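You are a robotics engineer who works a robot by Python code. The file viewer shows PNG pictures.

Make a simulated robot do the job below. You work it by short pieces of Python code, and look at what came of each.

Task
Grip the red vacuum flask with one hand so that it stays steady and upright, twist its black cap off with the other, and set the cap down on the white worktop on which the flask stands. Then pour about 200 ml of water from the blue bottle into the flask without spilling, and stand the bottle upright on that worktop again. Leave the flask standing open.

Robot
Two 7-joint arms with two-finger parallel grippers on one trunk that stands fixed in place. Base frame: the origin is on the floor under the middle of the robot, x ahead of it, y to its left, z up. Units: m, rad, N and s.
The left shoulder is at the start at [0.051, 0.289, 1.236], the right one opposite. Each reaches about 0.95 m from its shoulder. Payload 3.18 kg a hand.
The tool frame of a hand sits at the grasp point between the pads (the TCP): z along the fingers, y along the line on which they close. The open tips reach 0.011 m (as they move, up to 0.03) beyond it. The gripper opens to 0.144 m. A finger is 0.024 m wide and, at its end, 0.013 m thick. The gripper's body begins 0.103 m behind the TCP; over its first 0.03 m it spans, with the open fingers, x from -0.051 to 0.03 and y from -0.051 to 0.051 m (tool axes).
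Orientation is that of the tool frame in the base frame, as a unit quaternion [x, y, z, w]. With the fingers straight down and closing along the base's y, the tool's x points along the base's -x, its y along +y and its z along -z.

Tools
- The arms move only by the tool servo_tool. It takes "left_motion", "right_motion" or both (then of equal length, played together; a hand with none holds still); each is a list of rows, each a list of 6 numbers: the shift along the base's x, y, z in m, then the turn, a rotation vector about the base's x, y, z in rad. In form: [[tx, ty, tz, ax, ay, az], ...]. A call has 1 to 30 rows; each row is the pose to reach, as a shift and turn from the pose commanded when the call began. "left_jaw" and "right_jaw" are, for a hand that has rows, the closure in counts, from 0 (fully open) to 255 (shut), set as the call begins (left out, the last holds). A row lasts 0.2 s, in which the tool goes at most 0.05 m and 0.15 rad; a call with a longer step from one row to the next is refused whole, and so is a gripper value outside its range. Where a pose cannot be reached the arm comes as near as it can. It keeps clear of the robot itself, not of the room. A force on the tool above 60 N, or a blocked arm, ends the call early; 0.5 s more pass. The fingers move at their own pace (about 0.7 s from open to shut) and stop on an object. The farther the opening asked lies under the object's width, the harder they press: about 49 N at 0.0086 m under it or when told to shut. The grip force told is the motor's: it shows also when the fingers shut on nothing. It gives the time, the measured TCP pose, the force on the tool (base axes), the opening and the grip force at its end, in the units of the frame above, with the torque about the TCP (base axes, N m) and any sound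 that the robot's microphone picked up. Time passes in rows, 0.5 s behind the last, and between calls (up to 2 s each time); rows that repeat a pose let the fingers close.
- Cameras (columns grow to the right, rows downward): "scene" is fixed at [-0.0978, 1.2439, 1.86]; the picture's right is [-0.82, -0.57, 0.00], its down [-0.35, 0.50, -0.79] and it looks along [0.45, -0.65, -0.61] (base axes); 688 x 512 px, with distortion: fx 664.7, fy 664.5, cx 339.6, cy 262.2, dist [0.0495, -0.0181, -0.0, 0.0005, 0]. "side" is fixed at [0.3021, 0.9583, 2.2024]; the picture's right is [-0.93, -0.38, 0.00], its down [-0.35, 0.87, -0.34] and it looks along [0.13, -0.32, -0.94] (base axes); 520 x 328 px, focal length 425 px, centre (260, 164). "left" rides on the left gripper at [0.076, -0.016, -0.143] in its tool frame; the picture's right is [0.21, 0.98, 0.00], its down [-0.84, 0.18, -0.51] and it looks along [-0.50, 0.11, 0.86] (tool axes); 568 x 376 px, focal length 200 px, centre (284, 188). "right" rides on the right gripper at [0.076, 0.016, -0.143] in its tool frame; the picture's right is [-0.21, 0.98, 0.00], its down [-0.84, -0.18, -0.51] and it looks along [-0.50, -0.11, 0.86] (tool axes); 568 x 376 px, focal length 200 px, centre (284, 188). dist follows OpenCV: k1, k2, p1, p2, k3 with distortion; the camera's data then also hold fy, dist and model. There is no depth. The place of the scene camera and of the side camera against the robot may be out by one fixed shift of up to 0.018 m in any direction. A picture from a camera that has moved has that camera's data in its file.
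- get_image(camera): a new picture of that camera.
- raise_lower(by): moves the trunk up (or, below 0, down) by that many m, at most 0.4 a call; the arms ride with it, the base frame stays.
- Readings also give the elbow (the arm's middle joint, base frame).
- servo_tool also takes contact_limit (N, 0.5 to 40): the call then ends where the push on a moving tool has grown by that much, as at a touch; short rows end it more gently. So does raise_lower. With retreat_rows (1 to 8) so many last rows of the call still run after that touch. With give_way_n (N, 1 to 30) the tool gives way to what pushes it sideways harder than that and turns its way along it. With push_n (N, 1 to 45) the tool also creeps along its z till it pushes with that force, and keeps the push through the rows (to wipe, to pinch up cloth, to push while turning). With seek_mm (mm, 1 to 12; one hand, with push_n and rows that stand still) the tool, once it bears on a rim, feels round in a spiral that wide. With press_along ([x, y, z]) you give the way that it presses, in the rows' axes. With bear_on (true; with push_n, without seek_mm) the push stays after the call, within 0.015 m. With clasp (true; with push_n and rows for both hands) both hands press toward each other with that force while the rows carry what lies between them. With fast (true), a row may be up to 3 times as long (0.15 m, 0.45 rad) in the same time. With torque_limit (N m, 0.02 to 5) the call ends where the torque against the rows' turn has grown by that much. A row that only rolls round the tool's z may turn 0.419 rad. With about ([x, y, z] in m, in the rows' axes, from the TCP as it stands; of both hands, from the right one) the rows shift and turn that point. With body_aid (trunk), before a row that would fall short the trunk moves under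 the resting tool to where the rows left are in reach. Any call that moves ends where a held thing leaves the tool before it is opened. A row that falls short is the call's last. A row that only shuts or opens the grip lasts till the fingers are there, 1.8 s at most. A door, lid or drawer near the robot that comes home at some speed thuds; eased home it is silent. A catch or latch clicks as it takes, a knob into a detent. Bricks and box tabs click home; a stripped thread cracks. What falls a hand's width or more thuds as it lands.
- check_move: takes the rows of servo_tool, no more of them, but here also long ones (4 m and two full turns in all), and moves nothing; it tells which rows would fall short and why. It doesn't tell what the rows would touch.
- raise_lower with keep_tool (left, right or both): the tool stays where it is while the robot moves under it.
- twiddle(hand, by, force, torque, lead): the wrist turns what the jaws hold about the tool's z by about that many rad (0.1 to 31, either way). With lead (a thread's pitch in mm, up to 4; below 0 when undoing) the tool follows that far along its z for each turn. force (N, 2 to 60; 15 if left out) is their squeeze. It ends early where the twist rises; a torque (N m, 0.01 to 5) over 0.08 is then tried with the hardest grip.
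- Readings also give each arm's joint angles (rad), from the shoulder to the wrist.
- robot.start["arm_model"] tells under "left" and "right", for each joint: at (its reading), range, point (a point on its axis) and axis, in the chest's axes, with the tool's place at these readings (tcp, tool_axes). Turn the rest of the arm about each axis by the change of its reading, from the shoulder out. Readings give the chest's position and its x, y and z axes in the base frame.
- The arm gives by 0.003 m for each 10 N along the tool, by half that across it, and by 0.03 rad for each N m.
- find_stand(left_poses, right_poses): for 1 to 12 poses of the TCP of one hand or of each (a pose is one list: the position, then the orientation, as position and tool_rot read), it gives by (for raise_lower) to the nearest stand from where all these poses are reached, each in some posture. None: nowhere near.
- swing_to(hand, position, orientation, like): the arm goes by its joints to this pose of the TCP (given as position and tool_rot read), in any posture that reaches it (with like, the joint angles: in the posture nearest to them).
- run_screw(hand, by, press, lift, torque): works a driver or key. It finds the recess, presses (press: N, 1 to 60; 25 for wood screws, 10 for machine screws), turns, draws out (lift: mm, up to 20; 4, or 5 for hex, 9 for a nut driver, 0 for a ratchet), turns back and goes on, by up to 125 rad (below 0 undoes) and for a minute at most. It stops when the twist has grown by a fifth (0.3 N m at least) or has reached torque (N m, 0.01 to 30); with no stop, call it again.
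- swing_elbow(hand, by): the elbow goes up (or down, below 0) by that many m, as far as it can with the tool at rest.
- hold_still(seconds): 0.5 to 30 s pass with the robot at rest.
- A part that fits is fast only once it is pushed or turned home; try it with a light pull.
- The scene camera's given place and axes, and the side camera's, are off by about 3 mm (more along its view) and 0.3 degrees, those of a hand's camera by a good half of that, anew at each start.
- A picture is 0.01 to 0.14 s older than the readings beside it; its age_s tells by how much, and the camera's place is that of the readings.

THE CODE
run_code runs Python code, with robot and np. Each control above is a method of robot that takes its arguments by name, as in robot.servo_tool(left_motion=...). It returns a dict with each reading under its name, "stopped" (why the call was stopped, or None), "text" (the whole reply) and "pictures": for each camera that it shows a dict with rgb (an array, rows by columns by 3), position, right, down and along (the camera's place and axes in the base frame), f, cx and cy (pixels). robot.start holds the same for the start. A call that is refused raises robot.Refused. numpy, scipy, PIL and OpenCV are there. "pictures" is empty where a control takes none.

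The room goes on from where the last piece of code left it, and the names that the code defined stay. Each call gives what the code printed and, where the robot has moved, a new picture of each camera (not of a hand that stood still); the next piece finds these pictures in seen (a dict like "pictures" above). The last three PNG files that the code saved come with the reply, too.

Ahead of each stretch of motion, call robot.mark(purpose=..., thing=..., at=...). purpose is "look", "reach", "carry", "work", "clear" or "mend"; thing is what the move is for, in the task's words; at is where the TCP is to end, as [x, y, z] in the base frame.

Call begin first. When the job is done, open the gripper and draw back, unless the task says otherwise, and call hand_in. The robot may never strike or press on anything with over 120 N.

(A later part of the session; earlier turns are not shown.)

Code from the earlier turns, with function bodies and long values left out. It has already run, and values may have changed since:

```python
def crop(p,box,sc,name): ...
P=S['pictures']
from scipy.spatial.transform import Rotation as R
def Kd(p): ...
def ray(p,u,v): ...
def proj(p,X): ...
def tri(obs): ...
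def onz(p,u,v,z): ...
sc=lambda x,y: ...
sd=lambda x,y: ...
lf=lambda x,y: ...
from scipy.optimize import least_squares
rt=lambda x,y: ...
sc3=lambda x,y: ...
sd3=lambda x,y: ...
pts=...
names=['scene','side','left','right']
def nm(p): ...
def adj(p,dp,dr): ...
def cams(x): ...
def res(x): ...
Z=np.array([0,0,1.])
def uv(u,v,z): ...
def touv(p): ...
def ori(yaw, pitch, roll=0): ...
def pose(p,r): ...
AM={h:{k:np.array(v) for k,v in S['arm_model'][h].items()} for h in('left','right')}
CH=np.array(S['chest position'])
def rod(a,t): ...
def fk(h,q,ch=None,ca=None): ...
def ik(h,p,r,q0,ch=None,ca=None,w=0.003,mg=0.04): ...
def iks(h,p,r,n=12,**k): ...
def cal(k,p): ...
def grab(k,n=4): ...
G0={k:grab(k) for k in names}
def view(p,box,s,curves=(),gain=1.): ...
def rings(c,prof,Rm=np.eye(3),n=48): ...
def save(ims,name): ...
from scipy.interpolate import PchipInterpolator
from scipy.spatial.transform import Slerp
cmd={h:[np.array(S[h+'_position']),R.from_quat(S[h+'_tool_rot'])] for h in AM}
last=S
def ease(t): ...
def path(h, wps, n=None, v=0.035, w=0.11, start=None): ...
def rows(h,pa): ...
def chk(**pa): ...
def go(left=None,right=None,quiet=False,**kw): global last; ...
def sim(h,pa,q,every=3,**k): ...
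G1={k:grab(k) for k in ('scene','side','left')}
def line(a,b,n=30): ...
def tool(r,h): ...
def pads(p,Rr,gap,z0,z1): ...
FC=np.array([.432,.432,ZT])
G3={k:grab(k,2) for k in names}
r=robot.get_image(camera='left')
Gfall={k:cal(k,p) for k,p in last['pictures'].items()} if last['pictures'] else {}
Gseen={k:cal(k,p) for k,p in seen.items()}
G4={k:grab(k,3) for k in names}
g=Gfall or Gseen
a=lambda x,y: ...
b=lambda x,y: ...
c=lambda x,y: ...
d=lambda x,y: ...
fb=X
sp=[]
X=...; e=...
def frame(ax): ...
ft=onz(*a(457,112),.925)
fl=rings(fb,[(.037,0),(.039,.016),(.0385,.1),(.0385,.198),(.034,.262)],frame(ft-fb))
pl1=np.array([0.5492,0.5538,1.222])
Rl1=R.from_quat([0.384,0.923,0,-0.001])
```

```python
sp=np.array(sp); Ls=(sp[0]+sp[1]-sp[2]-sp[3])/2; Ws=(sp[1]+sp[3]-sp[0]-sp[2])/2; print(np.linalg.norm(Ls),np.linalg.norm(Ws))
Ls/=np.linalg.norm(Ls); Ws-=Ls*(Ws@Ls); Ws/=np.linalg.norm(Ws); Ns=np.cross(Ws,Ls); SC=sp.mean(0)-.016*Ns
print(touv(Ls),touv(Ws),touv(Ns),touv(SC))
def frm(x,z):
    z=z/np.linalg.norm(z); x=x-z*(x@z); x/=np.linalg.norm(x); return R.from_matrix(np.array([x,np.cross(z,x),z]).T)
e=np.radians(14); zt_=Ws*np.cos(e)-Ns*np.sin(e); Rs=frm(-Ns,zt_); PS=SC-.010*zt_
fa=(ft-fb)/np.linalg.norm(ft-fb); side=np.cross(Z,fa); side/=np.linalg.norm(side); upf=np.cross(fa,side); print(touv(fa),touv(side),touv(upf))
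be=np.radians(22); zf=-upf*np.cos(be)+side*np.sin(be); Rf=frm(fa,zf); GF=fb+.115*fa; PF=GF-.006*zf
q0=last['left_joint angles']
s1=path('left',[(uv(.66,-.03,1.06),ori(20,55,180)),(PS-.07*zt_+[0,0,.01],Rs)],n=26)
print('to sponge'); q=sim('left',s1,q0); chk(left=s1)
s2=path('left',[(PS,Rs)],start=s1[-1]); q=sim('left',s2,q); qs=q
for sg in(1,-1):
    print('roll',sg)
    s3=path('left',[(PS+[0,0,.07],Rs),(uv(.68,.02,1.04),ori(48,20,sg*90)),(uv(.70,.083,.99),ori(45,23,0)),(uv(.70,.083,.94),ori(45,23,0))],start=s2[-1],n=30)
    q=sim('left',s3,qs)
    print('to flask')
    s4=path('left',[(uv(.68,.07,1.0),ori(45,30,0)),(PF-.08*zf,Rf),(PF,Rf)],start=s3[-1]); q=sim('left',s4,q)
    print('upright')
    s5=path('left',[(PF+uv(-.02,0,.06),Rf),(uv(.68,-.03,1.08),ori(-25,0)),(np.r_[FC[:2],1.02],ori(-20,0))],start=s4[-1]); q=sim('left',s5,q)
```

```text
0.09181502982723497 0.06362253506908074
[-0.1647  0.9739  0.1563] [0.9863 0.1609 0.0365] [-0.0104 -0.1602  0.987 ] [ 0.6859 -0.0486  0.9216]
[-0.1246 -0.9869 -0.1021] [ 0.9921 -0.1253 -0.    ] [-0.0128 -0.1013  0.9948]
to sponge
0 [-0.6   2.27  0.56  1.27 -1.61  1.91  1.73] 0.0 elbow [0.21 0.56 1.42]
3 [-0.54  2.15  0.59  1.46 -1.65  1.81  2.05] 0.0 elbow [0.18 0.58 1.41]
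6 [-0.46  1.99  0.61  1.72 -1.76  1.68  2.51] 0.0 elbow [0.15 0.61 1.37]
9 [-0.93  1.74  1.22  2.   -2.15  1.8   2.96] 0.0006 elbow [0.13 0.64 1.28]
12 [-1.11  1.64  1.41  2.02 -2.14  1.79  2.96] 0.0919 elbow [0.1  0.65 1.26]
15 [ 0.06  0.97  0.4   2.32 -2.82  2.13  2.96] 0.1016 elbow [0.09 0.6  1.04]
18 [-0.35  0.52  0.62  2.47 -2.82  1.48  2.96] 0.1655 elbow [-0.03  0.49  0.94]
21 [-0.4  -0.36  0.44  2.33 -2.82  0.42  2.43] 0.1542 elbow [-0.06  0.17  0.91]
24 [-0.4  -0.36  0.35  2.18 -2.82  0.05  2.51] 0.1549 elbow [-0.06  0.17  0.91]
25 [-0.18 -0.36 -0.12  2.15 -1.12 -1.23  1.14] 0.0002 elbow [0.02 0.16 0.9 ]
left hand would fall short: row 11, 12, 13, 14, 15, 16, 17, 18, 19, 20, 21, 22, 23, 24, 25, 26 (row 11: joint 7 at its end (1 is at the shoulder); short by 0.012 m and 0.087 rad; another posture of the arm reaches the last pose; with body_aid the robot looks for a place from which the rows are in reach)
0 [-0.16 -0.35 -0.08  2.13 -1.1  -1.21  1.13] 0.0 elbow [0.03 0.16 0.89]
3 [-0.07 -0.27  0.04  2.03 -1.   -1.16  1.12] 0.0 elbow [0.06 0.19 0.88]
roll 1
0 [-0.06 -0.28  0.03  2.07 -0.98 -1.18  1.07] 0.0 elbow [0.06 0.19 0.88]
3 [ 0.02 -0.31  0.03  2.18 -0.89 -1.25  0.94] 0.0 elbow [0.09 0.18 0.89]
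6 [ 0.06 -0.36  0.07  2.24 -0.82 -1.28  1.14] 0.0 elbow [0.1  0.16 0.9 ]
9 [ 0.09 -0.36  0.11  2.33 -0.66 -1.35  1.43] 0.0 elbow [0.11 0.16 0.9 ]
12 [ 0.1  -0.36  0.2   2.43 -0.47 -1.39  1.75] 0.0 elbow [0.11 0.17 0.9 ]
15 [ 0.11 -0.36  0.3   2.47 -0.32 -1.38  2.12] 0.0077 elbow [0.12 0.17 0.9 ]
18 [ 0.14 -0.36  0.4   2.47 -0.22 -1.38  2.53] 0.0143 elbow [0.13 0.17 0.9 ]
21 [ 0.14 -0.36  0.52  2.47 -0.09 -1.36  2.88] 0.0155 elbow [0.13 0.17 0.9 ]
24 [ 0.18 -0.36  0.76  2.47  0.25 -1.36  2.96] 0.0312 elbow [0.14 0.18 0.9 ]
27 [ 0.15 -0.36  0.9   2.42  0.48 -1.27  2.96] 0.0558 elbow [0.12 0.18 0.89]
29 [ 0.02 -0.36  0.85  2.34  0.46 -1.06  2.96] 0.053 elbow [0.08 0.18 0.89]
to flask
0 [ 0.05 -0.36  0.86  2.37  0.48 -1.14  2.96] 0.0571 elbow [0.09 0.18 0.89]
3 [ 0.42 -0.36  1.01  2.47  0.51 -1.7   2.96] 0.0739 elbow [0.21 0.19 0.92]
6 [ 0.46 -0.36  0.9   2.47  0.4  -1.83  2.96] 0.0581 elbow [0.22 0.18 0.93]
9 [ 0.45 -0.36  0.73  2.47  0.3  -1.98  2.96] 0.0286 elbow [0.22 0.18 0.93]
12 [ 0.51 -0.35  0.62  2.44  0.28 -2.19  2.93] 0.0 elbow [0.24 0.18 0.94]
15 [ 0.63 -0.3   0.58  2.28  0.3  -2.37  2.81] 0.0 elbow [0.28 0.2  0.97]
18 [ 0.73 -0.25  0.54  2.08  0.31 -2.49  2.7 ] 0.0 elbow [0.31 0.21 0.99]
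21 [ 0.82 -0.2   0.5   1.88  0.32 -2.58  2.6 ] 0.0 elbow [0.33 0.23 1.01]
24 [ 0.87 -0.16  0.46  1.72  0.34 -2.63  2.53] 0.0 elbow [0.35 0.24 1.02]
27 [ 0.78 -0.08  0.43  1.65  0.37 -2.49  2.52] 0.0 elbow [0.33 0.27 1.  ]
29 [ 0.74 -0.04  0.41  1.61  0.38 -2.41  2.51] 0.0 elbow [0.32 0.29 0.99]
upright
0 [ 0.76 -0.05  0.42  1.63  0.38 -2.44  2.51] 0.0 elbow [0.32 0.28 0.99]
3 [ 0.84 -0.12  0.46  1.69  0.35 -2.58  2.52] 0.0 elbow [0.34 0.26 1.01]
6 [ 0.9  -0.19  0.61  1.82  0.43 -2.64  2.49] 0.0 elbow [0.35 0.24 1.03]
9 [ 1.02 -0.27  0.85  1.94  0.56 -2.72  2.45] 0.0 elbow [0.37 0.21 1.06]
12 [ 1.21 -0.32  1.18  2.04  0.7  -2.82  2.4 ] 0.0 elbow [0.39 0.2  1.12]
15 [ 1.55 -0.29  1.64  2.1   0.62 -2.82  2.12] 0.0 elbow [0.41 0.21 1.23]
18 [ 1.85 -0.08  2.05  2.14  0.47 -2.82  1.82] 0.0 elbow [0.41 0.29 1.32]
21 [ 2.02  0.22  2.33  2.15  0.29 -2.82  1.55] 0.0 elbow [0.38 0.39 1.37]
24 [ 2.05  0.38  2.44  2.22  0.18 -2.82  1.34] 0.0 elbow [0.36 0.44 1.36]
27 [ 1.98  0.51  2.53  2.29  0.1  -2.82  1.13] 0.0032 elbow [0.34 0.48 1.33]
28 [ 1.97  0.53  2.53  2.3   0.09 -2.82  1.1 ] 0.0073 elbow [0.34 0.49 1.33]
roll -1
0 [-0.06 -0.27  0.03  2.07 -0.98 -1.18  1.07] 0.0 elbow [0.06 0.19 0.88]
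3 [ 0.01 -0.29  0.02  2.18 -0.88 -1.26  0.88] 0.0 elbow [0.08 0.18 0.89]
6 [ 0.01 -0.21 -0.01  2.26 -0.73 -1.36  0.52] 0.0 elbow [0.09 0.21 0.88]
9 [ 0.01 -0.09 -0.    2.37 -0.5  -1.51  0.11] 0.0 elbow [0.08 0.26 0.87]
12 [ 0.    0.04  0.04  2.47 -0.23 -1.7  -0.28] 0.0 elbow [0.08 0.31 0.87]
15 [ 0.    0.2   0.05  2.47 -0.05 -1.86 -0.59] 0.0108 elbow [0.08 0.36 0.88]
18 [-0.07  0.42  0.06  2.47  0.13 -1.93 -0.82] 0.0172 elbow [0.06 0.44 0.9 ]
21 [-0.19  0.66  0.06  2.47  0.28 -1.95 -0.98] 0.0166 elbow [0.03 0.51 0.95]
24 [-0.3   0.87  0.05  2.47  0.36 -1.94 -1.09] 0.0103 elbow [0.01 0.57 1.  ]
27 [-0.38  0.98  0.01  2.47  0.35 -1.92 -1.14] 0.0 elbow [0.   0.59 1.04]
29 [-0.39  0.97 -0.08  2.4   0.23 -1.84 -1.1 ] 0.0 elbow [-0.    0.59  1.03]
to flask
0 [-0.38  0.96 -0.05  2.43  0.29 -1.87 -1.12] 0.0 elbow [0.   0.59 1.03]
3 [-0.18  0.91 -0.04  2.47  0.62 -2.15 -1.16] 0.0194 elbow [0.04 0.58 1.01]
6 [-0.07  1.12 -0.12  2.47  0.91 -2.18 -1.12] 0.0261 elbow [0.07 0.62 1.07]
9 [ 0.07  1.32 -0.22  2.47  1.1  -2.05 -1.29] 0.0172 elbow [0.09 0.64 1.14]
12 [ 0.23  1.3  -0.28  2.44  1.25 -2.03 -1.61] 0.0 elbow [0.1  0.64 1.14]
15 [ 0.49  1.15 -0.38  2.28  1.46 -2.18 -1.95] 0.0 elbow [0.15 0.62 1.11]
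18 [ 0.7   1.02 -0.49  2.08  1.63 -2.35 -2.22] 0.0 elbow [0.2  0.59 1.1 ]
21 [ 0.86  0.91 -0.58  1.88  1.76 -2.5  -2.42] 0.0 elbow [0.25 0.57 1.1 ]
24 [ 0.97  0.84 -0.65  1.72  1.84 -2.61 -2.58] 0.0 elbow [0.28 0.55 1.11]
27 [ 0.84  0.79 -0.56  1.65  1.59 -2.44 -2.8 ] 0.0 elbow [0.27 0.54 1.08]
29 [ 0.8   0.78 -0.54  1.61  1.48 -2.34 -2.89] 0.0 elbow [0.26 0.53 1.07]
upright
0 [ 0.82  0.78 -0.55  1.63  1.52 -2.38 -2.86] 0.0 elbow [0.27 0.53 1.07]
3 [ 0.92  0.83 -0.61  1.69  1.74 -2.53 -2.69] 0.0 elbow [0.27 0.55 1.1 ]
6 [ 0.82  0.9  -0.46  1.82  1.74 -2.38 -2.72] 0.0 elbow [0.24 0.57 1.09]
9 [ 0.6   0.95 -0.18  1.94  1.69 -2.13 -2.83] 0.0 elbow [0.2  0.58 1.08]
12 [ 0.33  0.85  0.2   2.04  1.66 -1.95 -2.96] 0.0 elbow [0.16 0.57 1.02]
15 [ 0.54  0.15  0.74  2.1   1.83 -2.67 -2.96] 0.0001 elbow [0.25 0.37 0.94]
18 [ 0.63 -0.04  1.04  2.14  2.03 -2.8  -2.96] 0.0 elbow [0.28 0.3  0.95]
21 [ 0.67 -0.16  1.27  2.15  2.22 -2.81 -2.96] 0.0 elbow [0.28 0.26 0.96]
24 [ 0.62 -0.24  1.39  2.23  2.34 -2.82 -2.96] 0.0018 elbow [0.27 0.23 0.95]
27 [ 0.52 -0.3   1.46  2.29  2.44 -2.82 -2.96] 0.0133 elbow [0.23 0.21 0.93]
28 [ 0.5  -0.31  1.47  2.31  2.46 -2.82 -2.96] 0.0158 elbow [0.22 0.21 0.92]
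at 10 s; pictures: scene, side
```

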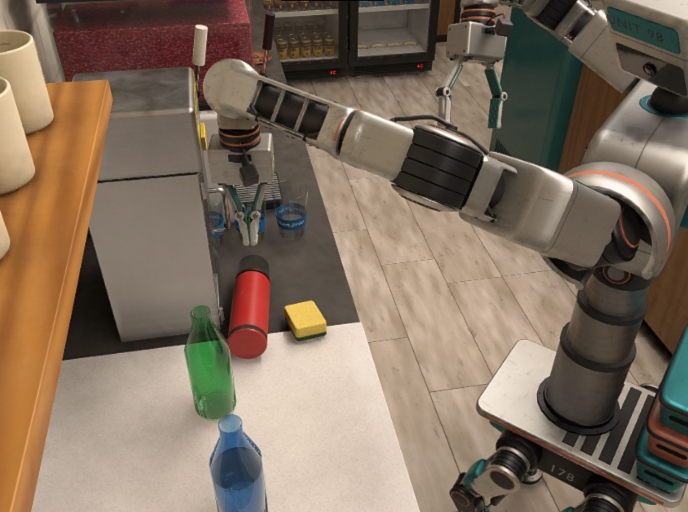

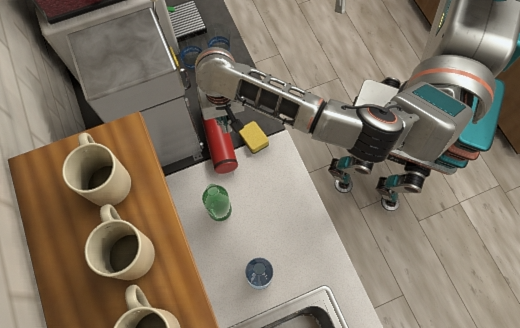

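```python
CS=SC+.008*Ls+.001*Ns
e=np.radians(23); zt_=-Ls*np.cos(e)-Ns*np.sin(e); Rs=frm(Ns,zt_); DT=.018
def at(C,Rr,d=DT): return (np.array(C)-d*Rr.apply([0,0,1]),Rr)
def seq(start):
    out=[]
    def add(n,w,**k):
        st=out[-1][1][-1] if out else start; out.append((n,path('left',w,start=st,**k)))
    add('to sponge',[(uv(.70,.0,1.06),ori(10,65)),at(CS+[0,0,.02],Rs,.075),at(CS,Rs)])
    C1=uv(.70,.10,.96)
    add('turn1',[at(CS+uv(0,.02,.035),ori(-38,42)),at(C1+[0,0,.02],ori(-45,108)),at(C1,ori(-45,113))])
    add('back',[at(C1,ori(-45,25))])
    add('turn2',[at(C1+uv(.005,-.005,.008),ori(-45,60)),at(uv(.718,.075,.924),ori(-45,110))])
    add('to flask',[(uv(.72,.05,1.03),ori(-45,100)),(PF-.07*zf,Rf),(PF,Rf)])
    add('upright',[(PF+uv(-.02,0,.06),Rf),(uv(.68,-.03,1.08),ori(-25,0)),(np.r_[FC[:2],1.02],ori(-25,0))])
    add('off',[at(np.r_[FC[:2],1.04],ori(-25,5),.08),at(np.r_[FC[:2],1.17],ori(-25,50),.09),at(np.r_[FC[:2],1.14],ori(-25,90),.06),at(np.r_[FC[:2],1.14],ori(-25,90),0)])
    return out
for dz in (0,-.08):
    print('=========',dz); q=q0
    for n,pa in seq([cmd['left'][0]+[0,0,dz],cmd['left'][1]]):
        print(n); q=sim('left',pa,q,every=6,ch=CH+[0,0,dz])
```

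```text
========= 0
to sponge
0 [-0.61  2.28  0.55  1.26 -1.61  1.92  1.65] 0.0 elbow [0.22 0.55 1.43]
6 [-0.53  2.2   0.55  1.54 -1.71  1.76  1.44] 0.0 elbow [0.19 0.57 1.42]
12 [-0.42  2.03  0.47  1.93 -1.91  1.54  1.04] 0.0 elbow [0.15 0.61 1.38]
18 [ 0.17  1.82 -0.21  2.2  -2.05  1.14  0.45] 0.0001 elbow [0.07 0.64 1.32]
24 [ 1.08  1.88 -1.48  2.13 -0.99  0.36 -0.99] 0.0001 elbow [-0.02  0.64  1.28]
29 [ 1.35  1.68 -1.87  1.98 -0.63  0.27 -1.45] 0.0 elbow [0.04 0.65 1.23]
turn1
0 [ 1.29  1.7  -1.78  1.99 -0.79  0.31 -1.29] 0.0001 elbow [0.04 0.65 1.23]
6 [ 1.22  1.7  -1.38  2.   -1.6   1.01 -0.78] 0.0 elbow [0.04 0.65 1.25]
12 [ 1.3   1.5  -1.25  1.9  -2.21  1.93 -0.99] 0.0 elbow [0.11 0.65 1.23]
18 [ 1.47  1.28 -1.49  1.78 -2.68  2.47 -1.27] 0.0 elbow [0.18 0.63 1.22]
19 [ 1.46  1.27 -1.51  1.77 -2.7   2.48 -1.26] 0.0 elbow [0.19 0.63 1.22]
back
0 [ 1.44  1.28 -1.48  1.78 -2.66  2.44 -1.24] 0.0 elbow [0.18 0.63 1.22]
6 [ 1.3   1.54 -1.32  1.88 -2.15  1.84 -1.03] 0.0 elbow [0.09 0.65 1.23]
12 [ 1.39  1.83 -1.6   1.85 -1.38  1.12 -1.28] 0.0 elbow [-0.01  0.65  1.25]
18 [ 1.67  1.91 -2.03  1.7  -0.73  1.04 -1.93] 0.0 elbow [-0.04  0.64  1.21]
20 [ 1.72  1.92 -2.11  1.66 -0.64  1.07 -2.04] 0.0 elbow [-0.04  0.64  1.21]
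turn2
0 [ 1.7   1.92 -2.08  1.68 -0.68  1.06 -1.99] 0.0 elbow [-0.04  0.64  1.21]
6 [ 1.46  1.85 -1.65  1.83 -1.3   1.12 -1.36] 0.0 elbow [-0.02  0.65  1.24]
12 [ 1.41  1.55 -1.44  1.85 -2.07  1.75 -1.03] 0.0 elbow [0.09 0.65 1.23]
18 [ 1.5   1.23 -1.62  1.69 -2.48  2.19 -1.1 ] 0.0 elbow [0.2  0.62 1.22]
19 [ 1.5   1.21 -1.64  1.67 -2.5   2.21 -1.1 ] 0.0 elbow [0.21 0.62 1.22]
to flask
0 [ 1.53  1.22 -1.63  1.69 -2.5   2.23 -1.12] 0.0 elbow [0.2  0.62 1.23]
6 [ 1.61  1.18 -1.51  1.75 -2.49  2.16 -1.06] 0.0 elbow [0.22 0.61 1.24]
12 [ 1.42  1.01 -1.48  1.62 -2.63  1.83 -0.88] 0.0 elbow [0.27 0.58 1.21]
13 [ 1.4   1.02 -1.48  1.61 -2.63  1.8  -0.87] 0.0 elbow [0.27 0.58 1.2 ]
upright
0 [ 1.42  1.02 -1.48  1.63 -2.63  1.82 -0.88] 0.0 elbow [0.27 0.58 1.2 ]
6 [ 1.46  1.16 -1.37  1.82 -2.52  1.8  -0.81] 0.0 elbow [0.22 0.61 1.22]
12 [ 1.26  1.53 -1.23  2.04 -2.07  1.05 -0.45] 0.0 elbow [0.1  0.65 1.23]
18 [ 1.59  1.8  -1.83  2.14 -1.16  0.14 -0.79] 0.0003 elbow [-0.    0.65  1.23]
24 [ 2.34  2.25 -2.52  2.2  -0.73  0.33 -1.54] 0.0 elbow [-0.09  0.58  1.07]
28 [ 1.95  2.11 -2.53  2.23  0.56  0.42 -2.93] 0.0002 elbow [-0.1   0.61  1.15]
off
0 [ 1.88  2.12 -2.47  2.25  0.54  0.44 -2.91] 0.0 elbow [-0.11  0.61  1.16]
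6 [ 1.25  2.28 -1.84  2.4   0.41  0.44 -2.55] 0.0 elbow [-0.15  0.59  1.3 ]
12 [ 0.71  2.53 -0.65  2.3  -0.59  0.77 -0.9 ] 0.0 elbow [-0.12  0.51  1.47]
18 [ 0.12  2.53 -0.08  2.   -0.95  1.28 -0.63] 0.0 elbow [0.05 0.5  1.53]
24 [-0.14  2.49  0.06  1.97 -1.11  1.35 -0.51] 0.0 elbow [0.12 0.51 1.52]
25 [-0.16  2.48  0.05  1.99 -1.12  1.32 -0.48] 0.0 elbow [0.13 0.51 1.52]
========= -0.08
to sponge
0 [-0.61  2.29  0.55  1.25 -1.61  1.93  1.64] 0.0 elbow [0.22 0.55 1.35]
6 [-0.5   2.23  0.55  1.5  -1.7   1.82  1.39] 0.0 elbow [0.19 0.57 1.35]
12 [-0.34  2.08  0.49  1.86 -1.85  1.64  0.93] 0.0 elbow [0.14 0.6  1.33]
18 [-0.02  1.61  0.35  2.14 -2.16  1.67  0.16] 0.0001 elbow [0.08 0.65 1.18]
24 [-0.29  0.89  0.8   2.16 -2.08  1.61 -0.85] 0.0 elbow [0.01 0.59 0.95]
29 [-0.21  0.79  0.58  2.07 -2.09  1.45 -1.  ] 0.0 elbow [0.03 0.56 0.91]
turn1
0 [-0.2   0.83  0.58  2.07 -2.09  1.48 -0.99] 0.0 elbow [0.03 0.57 0.92]
6 [-0.18  1.25  0.54  2.   -2.06  1.75 -0.92] 0.0 elbow [0.06 0.64 1.05]
12 [-0.32  1.77  0.43  1.86 -1.99  1.92 -1.  ] 0.0 elbow [0.1  0.64 1.23]
18 [-0.58  2.1   0.42  1.77 -1.96  1.99 -1.03] 0.0 elbow [0.18 0.6  1.3 ]
19 [-0.61  2.12  0.42  1.76 -1.96  1.98 -1.01] 0.0 elbow [0.19 0.59 1.3 ]
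back
0 [-0.6   2.1   0.42  1.77 -1.96  1.97 -1.01] 0.0 elbow [0.18 0.6  1.3 ]
6 [-0.28  1.67  0.4   1.86 -2.09  1.98 -1.11] 0.0 elbow [0.09 0.65 1.19]
12 [-0.28  1.09  0.81  1.87 -2.2   2.09 -1.42] 0.0 elbow [0.03 0.62 1.01]
18 [-0.22  0.8   0.94  1.77 -2.02  2.03 -1.61] 0.0 elbow [0.02 0.57 0.92]
20 [-0.2   0.76  0.95  1.74 -1.99  2.03 -1.65] 0.0 elbow [0.02 0.56 0.91]
turn2
0 [-0.21  0.78  0.95  1.75 -2.    2.03 -1.63] 0.0 elbow [0.02 0.56 0.92]
6 [-0.26  1.06  0.84  1.84 -2.16  2.09 -1.44] 0.0 elbow [0.03 0.62 1.  ]
12 [-0.37  1.65  0.49  1.83 -2.05  1.93 -1.11] 0.0 elbow [0.09 0.65 1.19]
18 [-0.75  2.09  0.53  1.7  -1.94  1.87 -0.97] 0.0 elbow [0.2  0.6  1.28]
19 [-0.78  2.12  0.53  1.69 -1.93  1.87 -0.96] 0.0 elbow [0.21 0.59 1.28]
to flask
0 [-0.74  2.11  0.52  1.69 -1.93  1.89 -0.99] 0.0 elbow [0.21 0.59 1.29]
6 [-0.67  2.15  0.66  1.7  -1.91  1.8  -0.93] 0.0 elbow [0.21 0.58 1.31]
12 [-0.95  2.26  0.76  1.63 -2.04  1.47 -0.68] 0.0 elbow [0.27 0.56 1.28]
13 [-0.98  2.26  0.76  1.62 -2.04  1.44 -0.68] 0.0 elbow [0.27 0.56 1.28]
upright
0 [-0.95  2.26  0.76  1.63 -2.04  1.46 -0.68] 0.0 elbow [0.27 0.56 1.28]
6 [-0.78  2.11  0.81  1.78 -2.01  1.49 -0.67] 0.0 elbow [0.21 0.59 1.29]
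12 [-0.71  1.65  0.92  2.01 -1.95  1.2  -0.53] 0.0 elbow [0.1  0.65 1.19]
18 [-0.64  1.2   0.86  2.17 -1.73  0.73 -0.51] 0.0 elbow [0.   0.64 1.06]
24 [-0.59  0.79  0.78  2.29 -1.49  0.6  -0.8 ] 0.0 elbow [-0.07  0.56  0.94]
28 [-0.69  0.59  0.78  2.37 -1.44  0.65 -1.02] 0.0 elbow [-0.12  0.51  0.92]
off
0 [-0.71  0.58  0.82  2.38 -1.42  0.69 -1.04] 0.0 elbow [-0.13  0.51  0.92]
6 [-0.96  0.64  1.3   2.46 -1.39  0.93 -0.84] 0.0 elbow [-0.17  0.53  0.99]
12 [-1.11  1.44  2.07  2.15 -1.78  1.95 -0.46] 0.0 elbow [0.03 0.65 1.16]
18 [-0.93  1.92  1.72  1.82 -2.34  2.72 -0.86] 0.0 elbow [0.17 0.62 1.25]
24 [-1.    1.96  1.57  1.84 -2.35  2.7  -0.84] 0.0 elbow [0.19 0.61 1.25]
25 [-1.03  1.95  1.6   1.86 -2.34  2.67 -0.81] 0.0 elbow [0.19 0.62 1.24]
at 10 s; pictures: none, as the robot has not moved
```

```python
robot.mark(purpose='mend',thing='sponge',at=list(map(float,at(CS,Rs)[0])))
r=robot.raise_lower(by=-0.08); last=r; print(r['text'])
def sync(r):
    for h in AM: cmd[h]=list(tool(r,h))
sync(r); CH=np.array(r['chest position']); CA=np.array(r['chest axes']).T
s1=path('left',[(uv(.70,.0,1.06),ori(10,65)),at(CS+[0,0,.012],Rs,.075)],n=26)
def ok(**pa):
    t=robot.check_move(**{h+'_motion':rows(h,p) for h,p in pa.items()})['text']; 
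    if not t.startswith('every row'): print('CHECK:',t)
    return t.startswith('every row')
sim('left',s1,r['left_joint angles'],every=5)
if not r['stopped'] and ok(left=s1+[at(CS,Rs)]): r=go(left=s1,left_jaw=95)
```

```text
t: 12.1
left_position: [0.5547, 0.5521, 1.1186]
left_tool_rot: [0.447, 0.895, 0.001, -0.002]
left_wrist_force: [-0.3, 0.3, -0.3]
left_wrist_torque: [0.01, -0.03, 0.0]
left_finger_gap: 0.0
left_grip_force: 38.3
left_joint angles: [-0.361, 2.501, 0.091, 1.304, -1.131, 1.667, 1.621]
left_elbow: [0.222, 0.5052, 1.4034]
right_position: [0.3606, 0.1139, 1.2054]
right_tool_rot: [0.187, 0.955, 0.175, -0.15]
right_wrist_force: [0.2, 0.2, 0.6]
right_wrist_torque: [-0.02, -0.02, 0.0]
right_finger_gap: 0.1218
right_grip_force: 0.1
right_joint angles: [2.094, 0.115, -1.288, 1.574, -1.443, 1.761, -1.686]
right_elbow: [0.3948, -0.2989, 1.3152]
trunk travel left (down, up): [-0.235, 0.134]
chest position: [0.048, -0.0003, 1.1564]
chest axes: [[0.996, 0.0, -0.0889], [-0.0001, 1.0, 0.0], [0.0889, 0.0, 0.996]]
0 [-0.35  2.5   0.09  1.33 -1.14  1.65  1.6 ] 0.0 elbow [0.22 0.5  1.41]
5 [-0.24  2.48  0.12  1.54 -1.25  1.52  1.39] 0.0 elbow [0.19 0.51 1.42]
10 [-0.07  2.38  0.1   1.86 -1.43  1.31  1.04] 0.0 elbow [0.14 0.54 1.41]
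15 [ 0.15  2.21 -0.05  2.11 -1.6   1.11  0.5 ] 0.0 elbow [0.09 0.58 1.37]
20 [ 0.78  2.06 -0.85  2.25 -1.41  0.56 -0.19] 0.0001 elbow [-0.01  0.62  1.28]
25 [ 1.33  1.98 -1.49  2.14 -0.88  0.57 -1.21] 0.0 elbow [-0.04  0.63  1.19]
Traceback (most recent call last):
  File "code19", line 13, in <module>
    if not r['stopped'] and ok(left=s1+[at(CS,Rs)]): r=go(left=s1,left_jaw=95)
                                                       ~~^^^^^^^^^^^^^^^^^^^^^
  File "code7", line 20, in go
    r=robot.servo_tool(**{h+'_motion':rows(h,p) for h,p in pa.items()},**kw); last=r
Refused: row 11 steps farther than a row can; nothing moved
at 12 s; pictures: scene, right, left, side
```

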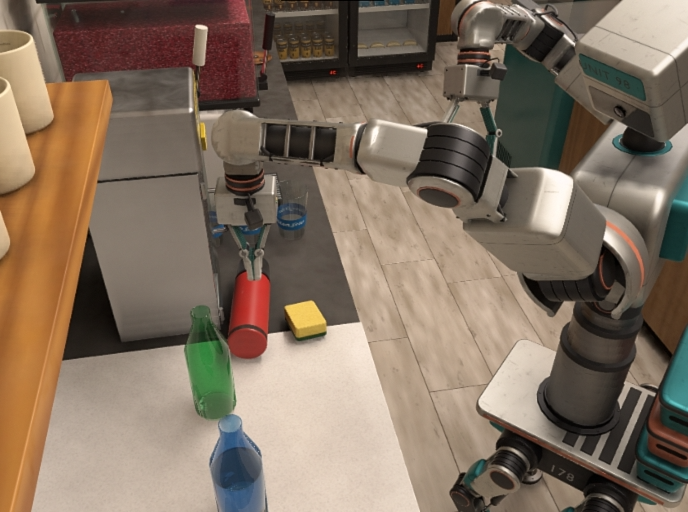

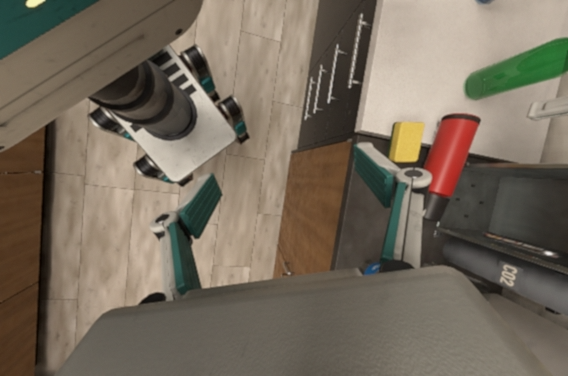

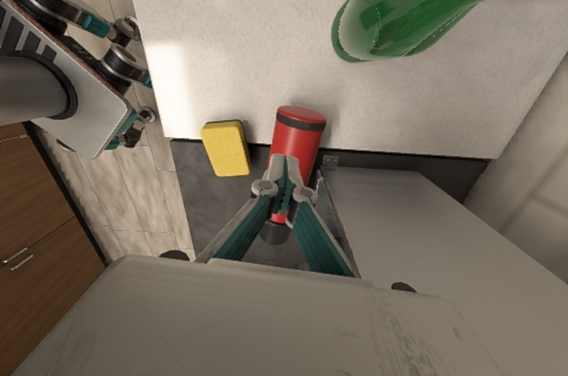

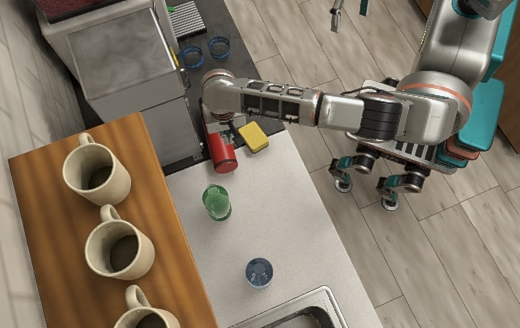

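```python
def path(h,wps,n=None,v=0.04,w=0.13,start=None,ramp=2.5):
    st=start or cmd[h]; ps=np.array([st[0]]+[np.array(a[0],float) for a in wps]); rs=R.concatenate([st[1]]+[a[1] for a in wps])
    d=np.maximum(np.linalg.norm(np.diff(ps,axis=0),axis=1)/v,(rs[1:]*rs[:-1].inv()).magnitude()/w)+1e-6
    s=np.r_[0,np.cumsum(d)]; n=n or int(np.clip(np.ceil(s[-1]+ramp),3,30))
    k=np.arange(n)+.5; vel=np.minimum(1,np.minimum(k,n-k)/ramp); t=np.minimum(np.cumsum(vel)/vel.sum()*s[-1],s[-1])
    return list(zip(PchipInterpolator(s,ps)(t),Slerp(s,rs)(t)))
def handpts(h,gap):
    tip=np.interp(gap,[0,.06,.11,.144],[.024,.029,.021,.011]); o=[]
    for s in(-1,1):
        for xx in(-.012,.012):
            o+=[[xx,s*gap/2,tip],[xx,s*(gap/2+.013),tip],[xx,s*(gap/2+.016),tip-.03],[xx*1.25,s*(gap/2+.024),tip-.06],[xx,s*gap/2,tip-.03]]
        for xx in(-.051,.03):
            for zz in(-.103,-.135,-.17): o+=[[xx,s*.062,zz],[xx,0,zz]]
    cy=-.016 if h=='left' else .016
    for dy in(-.016,.016): o+=[[.09,cy+dy,-.135],[.104,cy+dy,-.165]]
    return np.array(o)
def box(P_,lo,hi):
    q=np.maximum(np.array(lo)-P_,P_-np.array(hi)); return np.linalg.norm(np.maximum(q,0),axis=1)+np.minimum(q.max(1),0)
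def caps(P_,a,b,r):
    a,b=np.array(a),np.array(b); t=np.clip((P_-a)@(b-a)/((b-a)@(b-a)),0,1); return np.linalg.norm(P_-a-t[:,None]*(b-a),axis=1)-r
def bott(u,v): return lambda Q:np.minimum(caps(Q,[u,v,.9],[u,v,1.07],.037),caps(Q,[u,v,1],[u,v,1.13],.018))
OB={'white':lambda Q:box(Q,[.57,-.04,0],[1.2,1.5,.907]),'dark':lambda Q:box(Q,[.57,-2,0],[1.2,-.045,.893]),
'machine':lambda Q:box(Q,[.853,-.26,0],[1.06,-.079,1.386]),'handle':lambda Q:caps(Q,[.82,-.237,1.03],[.82,-.237,1.14],.008),
'glasses':lambda Q:box(Q,[.6,-.45,0],[.9,-.31,1.03]),'shelf':lambda Q:box(Q,[.947,.055,1.46],[1.2,1.5,1.65]),'wall':lambda Q:1.2-Q[:,0],
'green':bott(.873,.132),'blue':bott(.839,.366),'flask':lambda Q:caps(Q,touv(fb+.02*fa),touv(ft-.02*fa),.038)}
def clear(h,pa,gap,q=None,skip=(),extra=None,show=5):
    q=np.array(last[h+'_joint angles'] if q is None else q); best={}; mg=9; me=0
    for i,(p,r) in enumerate(pa):
        q,e=ik(h,p,r,q); js=fk(h,q)[2]; me=max(me,e); mg=min(mg,np.minimum(q-AM[h]['range'][:,0],AM[h]['range'][:,1]-q).min())
        hp=handpts(h,gap); rad=np.zeros(len(hp))
        if extra is not None: hp=np.vstack([hp,extra]); rad=np.zeros(len(hp))
        Pn=np.vstack([p+r.apply(hp),line(js[3],js[5],8),line(js[1],js[3],6)]); rad=np.r_[rad,np.linspace(.075,.055,8),[.075]*6]; Q=touv(Pn)
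        for k,f in OB.items():
            if k in skip: continue
            dd=f(Q)-rad; j=dd.argmin()
            if k not in best or dd[j]<best[k][0]: best[k]=(round(float(dd[j]),3),i,int(j))
        if show and(i%show==0 or i==len(pa)-1): print('  ',i,np.round(q,2),np.round(js[3],2))
    print('  rows',len(pa),'ikerr %.4f jointmargin %.2f'%(me,mg),{k:v for k,v in best.items() if v[0]<.05}); return q
q=last['left_joint angles']
for n,pa in seq(cmd['left']):
    print(n); q=clear('left',pa,.094,q,show=8)
```

```text
to sponge
   0 [-0.35  2.5   0.09  1.32 -1.14  1.66  1.61] [0.22 0.5  1.41]
   8 [-0.12  2.41  0.12  1.77 -1.37  1.37  1.15] [0.16 0.53 1.42]
   16 [ 0.16  2.21 -0.06  2.11 -1.6   1.1   0.47] [0.08 0.58 1.37]
   24 [ 1.33  1.98 -1.46  2.14 -0.91  0.59 -1.18] [-0.04  0.63  1.2 ]
   27 [ 1.27  1.82 -1.52  2.11 -0.95  0.4  -1.09] [0.01 0.65 1.18]
  rows 28 ikerr 0.0001 jointmargin 0.06 {'white': (0.005, 27, 0), 'dark': (0.016, 27, 23), 'machine': (0.025, 0, 32), 'flask': (0.016, 27, 6)}
turn1
   0 [ 1.24  1.83 -1.47  2.11 -1.    0.45 -1.04] [0.01 0.65 1.18]
   8 [ 1.15  1.52 -0.78  1.92 -2.28  2.21 -1.13] [0.11 0.65 1.15]
   13 [ 1.87  1.3  -1.68  1.82 -2.82  2.77 -1.51] [0.19 0.63 1.18]
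  rows 14 ikerr 0.0001 jointmargin 0.04 {'white': (0.009, 0, 22), 'dark': (0.021, 0, 23), 'flask': (0.016, 0, 6)}
back
   0 [ 1.85  1.32 -1.64  1.83 -2.8   2.75 -1.49] [0.19 0.63 1.18]
   8 [ 1.87  1.87 -1.64  1.91 -1.67  1.57 -1.23] [-0.01  0.65  1.14]
   14 [ 2.16  2.09 -2.02  1.77 -1.12  1.34 -1.67] [-0.06  0.62  1.07]
  rows 15 ikerr 0.0000 jointmargin 0.07 {'white': (0.037, 9, 0), 'blue': (0.049, 14, 55)}
turn2
   0 [ 2.15  2.09 -2.    1.78 -1.15  1.34 -1.65] [-0.06  0.62  1.07]
   8 [ 1.87  1.6  -1.58  1.88 -2.12  2.01 -1.16] [0.09 0.65 1.16]
   13 [ 1.89  1.25 -1.8   1.75 -2.53  2.41 -1.24] [0.21 0.62 1.18]
  rows 14 ikerr 0.0000 jointmargin 0.33 {'white': (0.008, 13, 5), 'flask': (0.006, 13, 8)}
to flask
   0 [ 1.92  1.26 -1.8   1.75 -2.53  2.43 -1.26] [0.21 0.63 1.18]
   8 [ 1.78  1.05 -1.58  1.71 -2.57  2.03 -0.98] [0.27 0.59 1.18]
   10 [ 1.7   1.07 -1.57  1.69 -2.57  1.94 -0.95] [0.27 0.59 1.16]
  rows 11 ikerr 0.0000 jointmargin 0.29 {'white': (0.018, 0, 5), 'dark': (0.008, 10, 28), 'machine': (-0.003, 10, 1), 'flask': (0.009, 9, 22)}
upright
   0 [ 1.72  1.07 -1.57  1.7  -2.57  1.96 -0.96] [0.27 0.59 1.17]
   8 [ 1.66  1.56 -1.31  2.06 -1.98  1.24 -0.54] [0.1  0.65 1.16]
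   16 [ 2.3   2.18 -2.21  2.3  -1.02  0.32 -1.02] [-0.07  0.6   1.03]
   19 [ 2.29  2.44 -2.3   2.39 -1.05  0.44 -1.24] [-0.13  0.54  0.98]
  rows 20 ikerr 0.0001 jointmargin 0.12 {'white': (0.026, 0, 23), 'dark': (0.016, 0, 28), 'machine': (-0.001, 0, 1), 'flask': (0.009, 0, 22)}
off
   0 [ 2.27  2.46 -2.27  2.4  -1.04  0.47 -1.25] [-0.14  0.54  0.98]
   8 [ 0.88  2.53 -0.5   2.16 -0.67  1.07 -0.85] [-0.12  0.51  1.38]
   16 [ 0.06  2.48  0.12  1.89 -1.16  1.64 -0.64] [0.11 0.51 1.44]
   17 [ 0.06  2.47  0.11  1.9  -1.17  1.61 -0.62] [0.11 0.51 1.44]
  rows 18 ikerr 0.0010 jointmargin 0.04 {}
at 12 s; pictures: none, as the robot has not moved
```

```python
s1=path('left',[(uv(.70,.0,1.06),ori(10,65)),at(CS+[0,0,.008],Rs,.075)])
if ok(left=s1+[at(CS,Rs)]): r=go(left=s1,left_jaw=95)
```

```text
left err [ 0.0015 -0.0003 -0.0005] [ 0.0005 -0.0021 -0.0001]
t: 17.7
left_position: [0.462, 0.4907, 0.971]
left_tool_rot: [0.829, -0.277, 0.467, 0.133]
left_wrist_force: [0.4, 0.5, 0.0]
left_wrist_torque: [-0.01, -0.01, 0.03]
left_finger_gap: 0.0898
left_grip_force: 0.1
left_joint angles: [1.363, 1.972, -1.522, 2.138, -0.902, 0.574, -1.203]
left_elbow: [-0.041, 0.6354, 1.1898]
right_position: [0.3616, 0.1137, 1.205]
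right_tool_rot: [0.187, 0.955, 0.175, -0.15]
right_wrist_force: [-0.2, -0.6, 0.7]
right_wrist_torque: [-0.01, 0.01, 0.0]
right_finger_gap: 0.1215
right_grip_force: 0.0
right_joint angles: [2.096, 0.115, -1.286, 1.573, -1.443, 1.763, -1.686]
right_elbow: [0.3948, -0.2989, 1.3152]
left joints allow a turn about the tool's z of: [1.92, -6.109]
trunk travel left (down, up): [-0.235, 0.134]
chest position: [0.0482, 0.0001, 1.1558]
chest axes: [[0.9959, 0.0, -0.0905], [0.0, 1.0, 0.0], [0.0905, 0.0, 0.9959]]
at 18 s; pictures: scene, left, side
```

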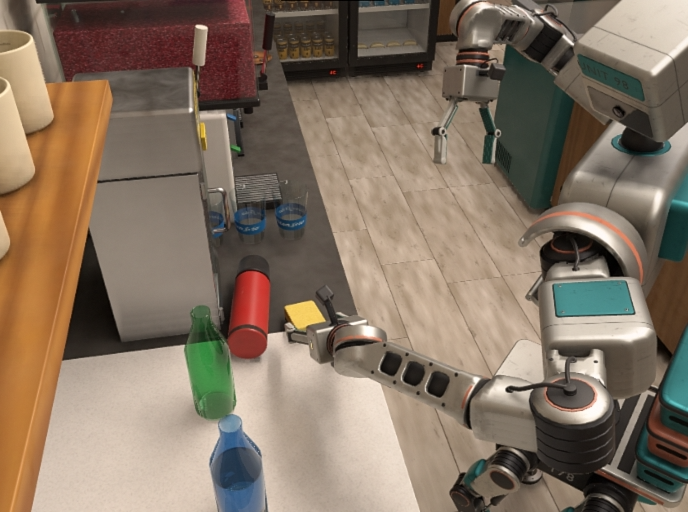

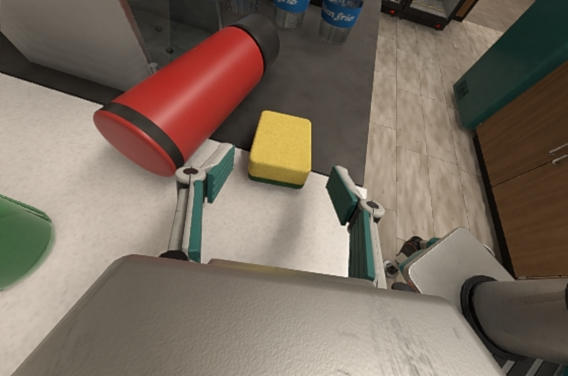

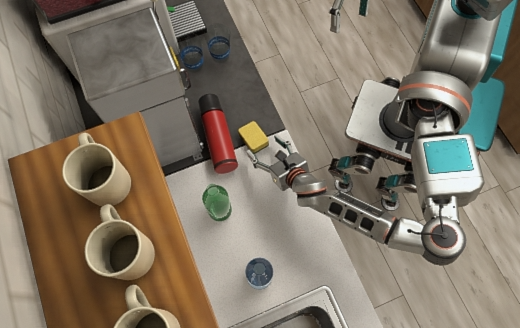

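```python
G5={k:grab(k,3) for k in ('scene','side','left')}
def boxl(c,A,d):
    o=[]
    for i in range(3):
        j,k=[m for m in range(3) if m!=i]
        for s in(-1,1):
            for t in(-1,1): m=c+s*d[j]/2*A[j]+t*d[k]/2*A[k]; o.append(line(m-d[i]/2*A[i],m+d[i]/2*A[i],12))
    return o
cv=boxl(SC,[Ws,Ls,Ns],[.0636,.092,.032])+rings(fb,[(.037,0),(.0375,.1),(.0375,.198),(.034,.262)],frame(ft-fb))+[line(uv(.571,-.039,.906),uv(1.0,-.039,.906),50),line(uv(.857,-.083,.9),uv(.857,-.083,1.2)),line(uv(.857,-.083,.91),uv(.857,-.25,.91))]
save([view(G5['left'],(70,0,390,210),5,cv,1.3)],'a.png')
save([view(G5['side'],(170,70,300,190),8,cv,1.3)],'b.png')
```

```text
at 18 s; pictures: a.png, b.png
```

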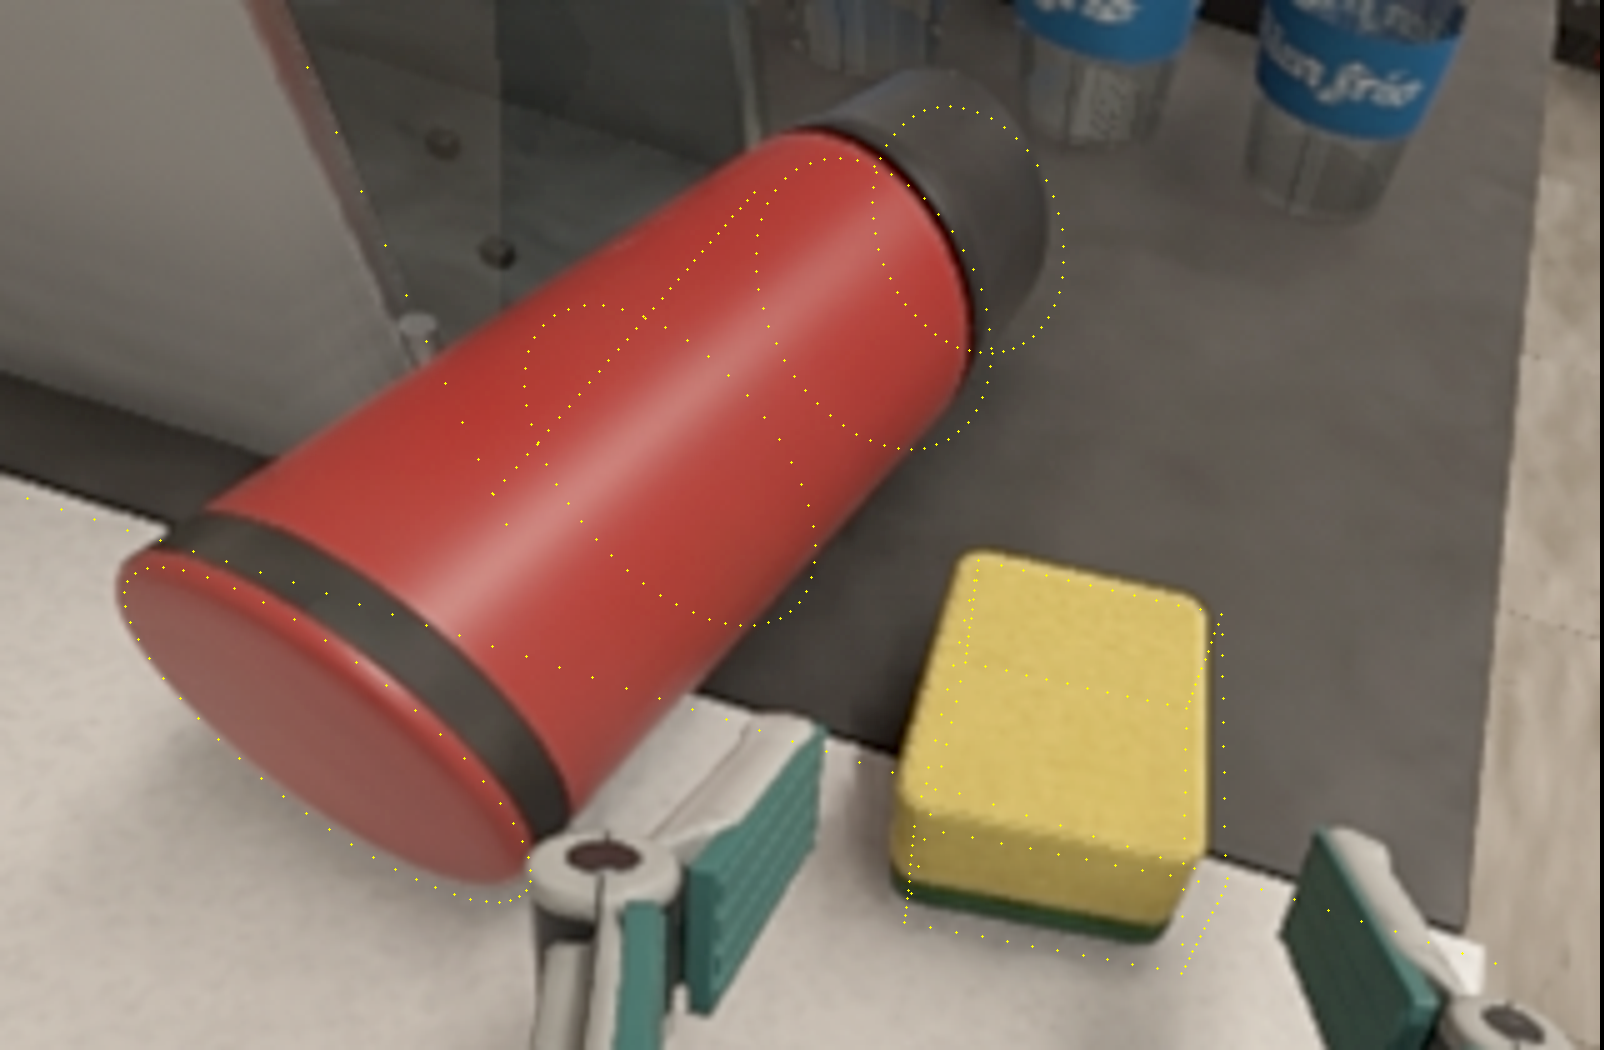

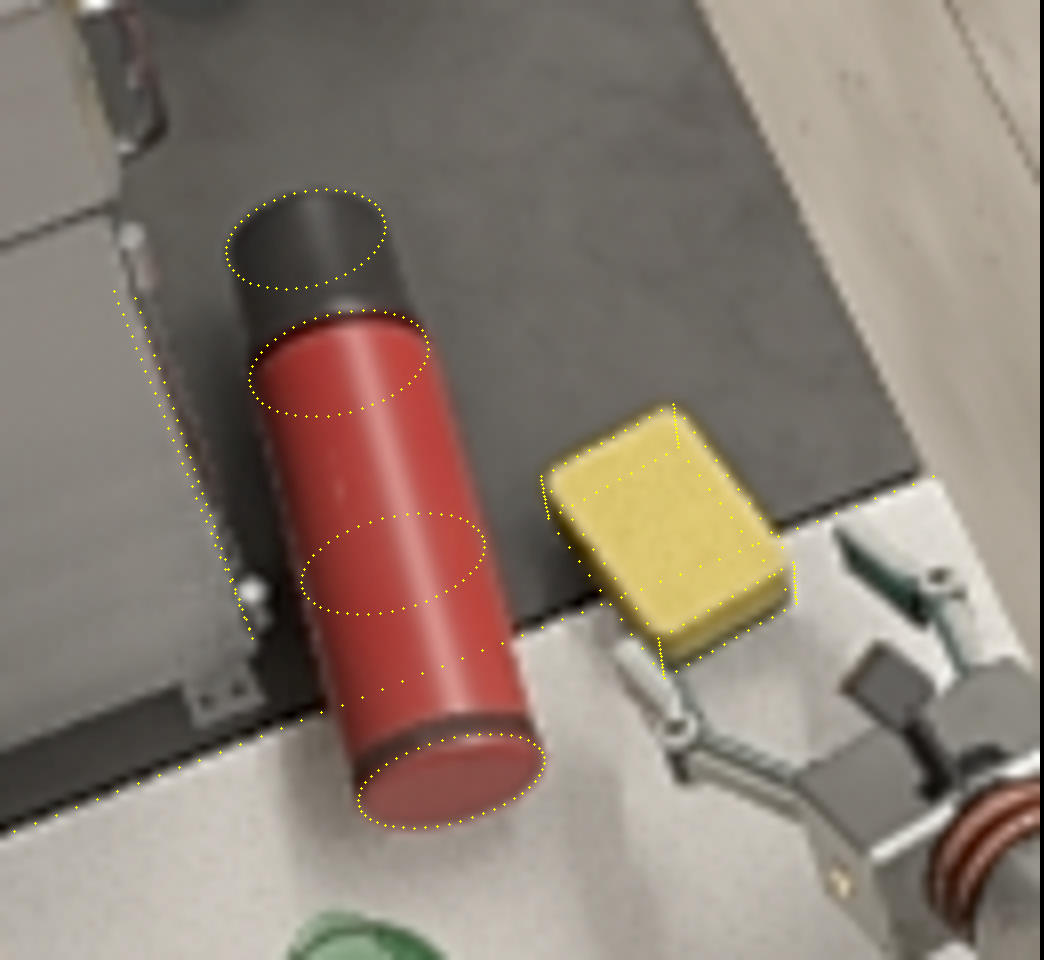

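```python
raw={'scene':P['scene'],'side':P['side']}
def O(k,g,x,y): return (k,raw.get(k) or g[k],x,y)
BA={k:[(nm(p),p,u,v) for p,u,v in ob] for k,ob in pts.items()}
BA['corner']+=[O('left',G1,150+109/3,336/3),O('left',G4,130+214/4,505/4),O('right',G4,300+(860-724)/3,40+284/3),O('left',G5,70+1483/5,945/5)]
BA['green']+=[O('left',G1,290+628/5,178/5)]
BA['hinge']=[O('left',G5,70+419/5,322/5),O('left',G1,140+843/5,120+209/5),O('side',G5,170+253/8,70+590/8),O('scene',G4,140+325/4,240+273/4)]
BA['fb']=[O('scene',G4,140+430/4,240+412/4),O('left',G4,250+(892-604)/6,85+125/6),O('side',G5,170+452/8,70+781/8),O('left',G5,70+318/5,719/5)]
BA['m4']+=[]
BA['wallcorner']=[O('left',G1,150+879/3,498/3),O('left',G0,270+285/4,80+672/4)]
del BA['wallcorner']
Ml=np.array([[.2106,.9776,0],[-.8418,.1813,-.5083],[-.497,.107,.8612]])
pT=dict(position=np.array([.076,-.016,-.143]),right=Ml[0],down=Ml[1],along=Ml[2],f=200.,cx=284.,cy=188.)
tips=[([.012,-.055,1],140+409/5,120+124/5),([-.012,-.055,1],140+404/5,120+250/5),([.012,.055,1],140+1026/5,120+250/5),([-.012,.055,1],140+981/5,120+357/5),([.012,.0719,0],270+388/4,80+398/4),([-.012,.0719,0],270+345/4,80+482/4)]
def calx(k,p,x):
    i=names.index(k); dp,dr=x[3+6*i:6+6*i],x[6+6*i:9+6*i]
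    if i<2: return adj(p,dp+x[:3],dr)
    M=np.array([p['right'],p['down'],p['along']]).T; return adj(p,M@dp,M@dr)
def res2(x,det=False):
    r=[x[:3]/0.012]
    for i in range(4):
        s=1 if i<2 else .55
        r+=[x[3+6*i:6+6*i]/(0.0025*s),x[6+6*i:9+6*i]/(0.004*s)]
    r.append([(x[27]-.021)/.002])
    for X,u,v in tips:
        e=proj(calx('left',pT,x),np.array([X[0],X[1],x[27] if X[2] else .011]))[0]-[u,v]; r.append(e/.6)
        if det: print('tip',e)
    for j,(k,ob) in enumerate(BA.items()):
        X=x[28+3*j:31+3*j]; es=[proj(calx(c_,p,x),X)[0]-[u,v] for c_,p,u,v in ob]; r+=[e/.6 for e in es]
        if det: print(k,touv(X),np.round(es,1).tolist())
    return np.concatenate(r)
x0=np.concatenate([np.zeros(27),[.021]]+[tri([o[1:] for o in ob])[0] for ob in BA.values()])
sol=least_squares(res2,x0,x_scale=.01,loss='soft_l1'); print(sol.cost,sol.x[:3],sol.x[3:27].reshape(4,6),sol.x[27]); _=res2(sol.x,True)
```

```text
27.037911884379746 [-0.0065 -0.0061 -0.0077] [[ 0.0006 -0.0006 -0.0013  0.0023  0.0009 -0.0032]
 [-0.0009  0.0004  0.0009  0.0009  0.0009  0.0023]
 [ 0.0005 -0.0005 -0.0001 -0.0041  0.0004  0.0002]
 [ 0.0009  0.0013  0.     -0.0027  0.0014  0.    ]] 0.020437713302187542
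tip [ 0.2375 -0.1666]
tip [-0.2426 -0.1243]
tip [ 0.2708 -0.4514]
tip [0.1709 0.272 ]
tip [-0.3072 -1.5528]
tip [-0.335  -0.2246]
cap [0.8819 0.0001 1.1713] [[-0.0, 0.1], [0.1, -0.0], [-0.0, 0.1]]
blue [0.8399 0.3634 1.142 ] [[0.2, 0.1], [0.1, 0.2], [-0.1, 0.9]]
green [0.8751 0.1299 1.1389] [[-0.1, 0.1], [-0.1, -0.4], [-0.0, -0.1]]
corner [ 0.5746 -0.0404  0.9089] [[0.5, 0.7], [-0.1, 0.1], [0.1, 0.3], [1.0, 2.0], [-0.1, -0.1], [0.5, 0.7], [0.1, 0.9], [0.6, 0.4]]
s1 [0.6878 0.036  0.9431] [[-0.3, 0.2], [0.3, -0.3], [-0.3, -0.3], [0.2, 0.2]]
s2 [0.7498 0.0352 0.9423] [[0.1, 0.1], [-0.4, -0.1], [-0.8, -0.2], [0.4, 0.0]]
s3 [0.6896 0.1275 0.9399] [[-0.9, -0.6], [0.1, 0.2], [0.3, -0.4], [-0.5, -0.6]]
s4 [0.7511 0.1279 0.9407] [[-0.0, -0.3], [0.2, 0.5], [0.3, 0.4], [-0.4, -0.2]]
shelf [0.9487 0.0527 1.4975] [[-0.2, 0.0], [0.3, -0.2]]
m1 [ 0.8537 -0.0813  1.3857] [[-0.1, 0.0], [0.1, -0.0]]
m2 [ 0.8531 -0.2596  1.3865] [[-0.3, 0.1], [0.4, -0.2]]
m3 [ 1.0536 -0.2619  1.3869] [[0.7, -0.1], [-1.2, 0.4]]
m4 [ 0.8576 -0.0789  1.2714] [[0.3, -0.1], [-0.5, 0.2]]
hinge [ 0.8524 -0.0793  0.959 ] [[-0.0, -0.1], [-0.2, 0.1], [-0.1, 0.1], [0.1, 0.5]]
fb [0.8079 0.0242 0.9599] [[-0.1, -1.7], [0.2, 0.4], [0.1, -0.5], [-0.1, 0.8]]
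at 18 s; pictures: none, as the robot has not moved
```

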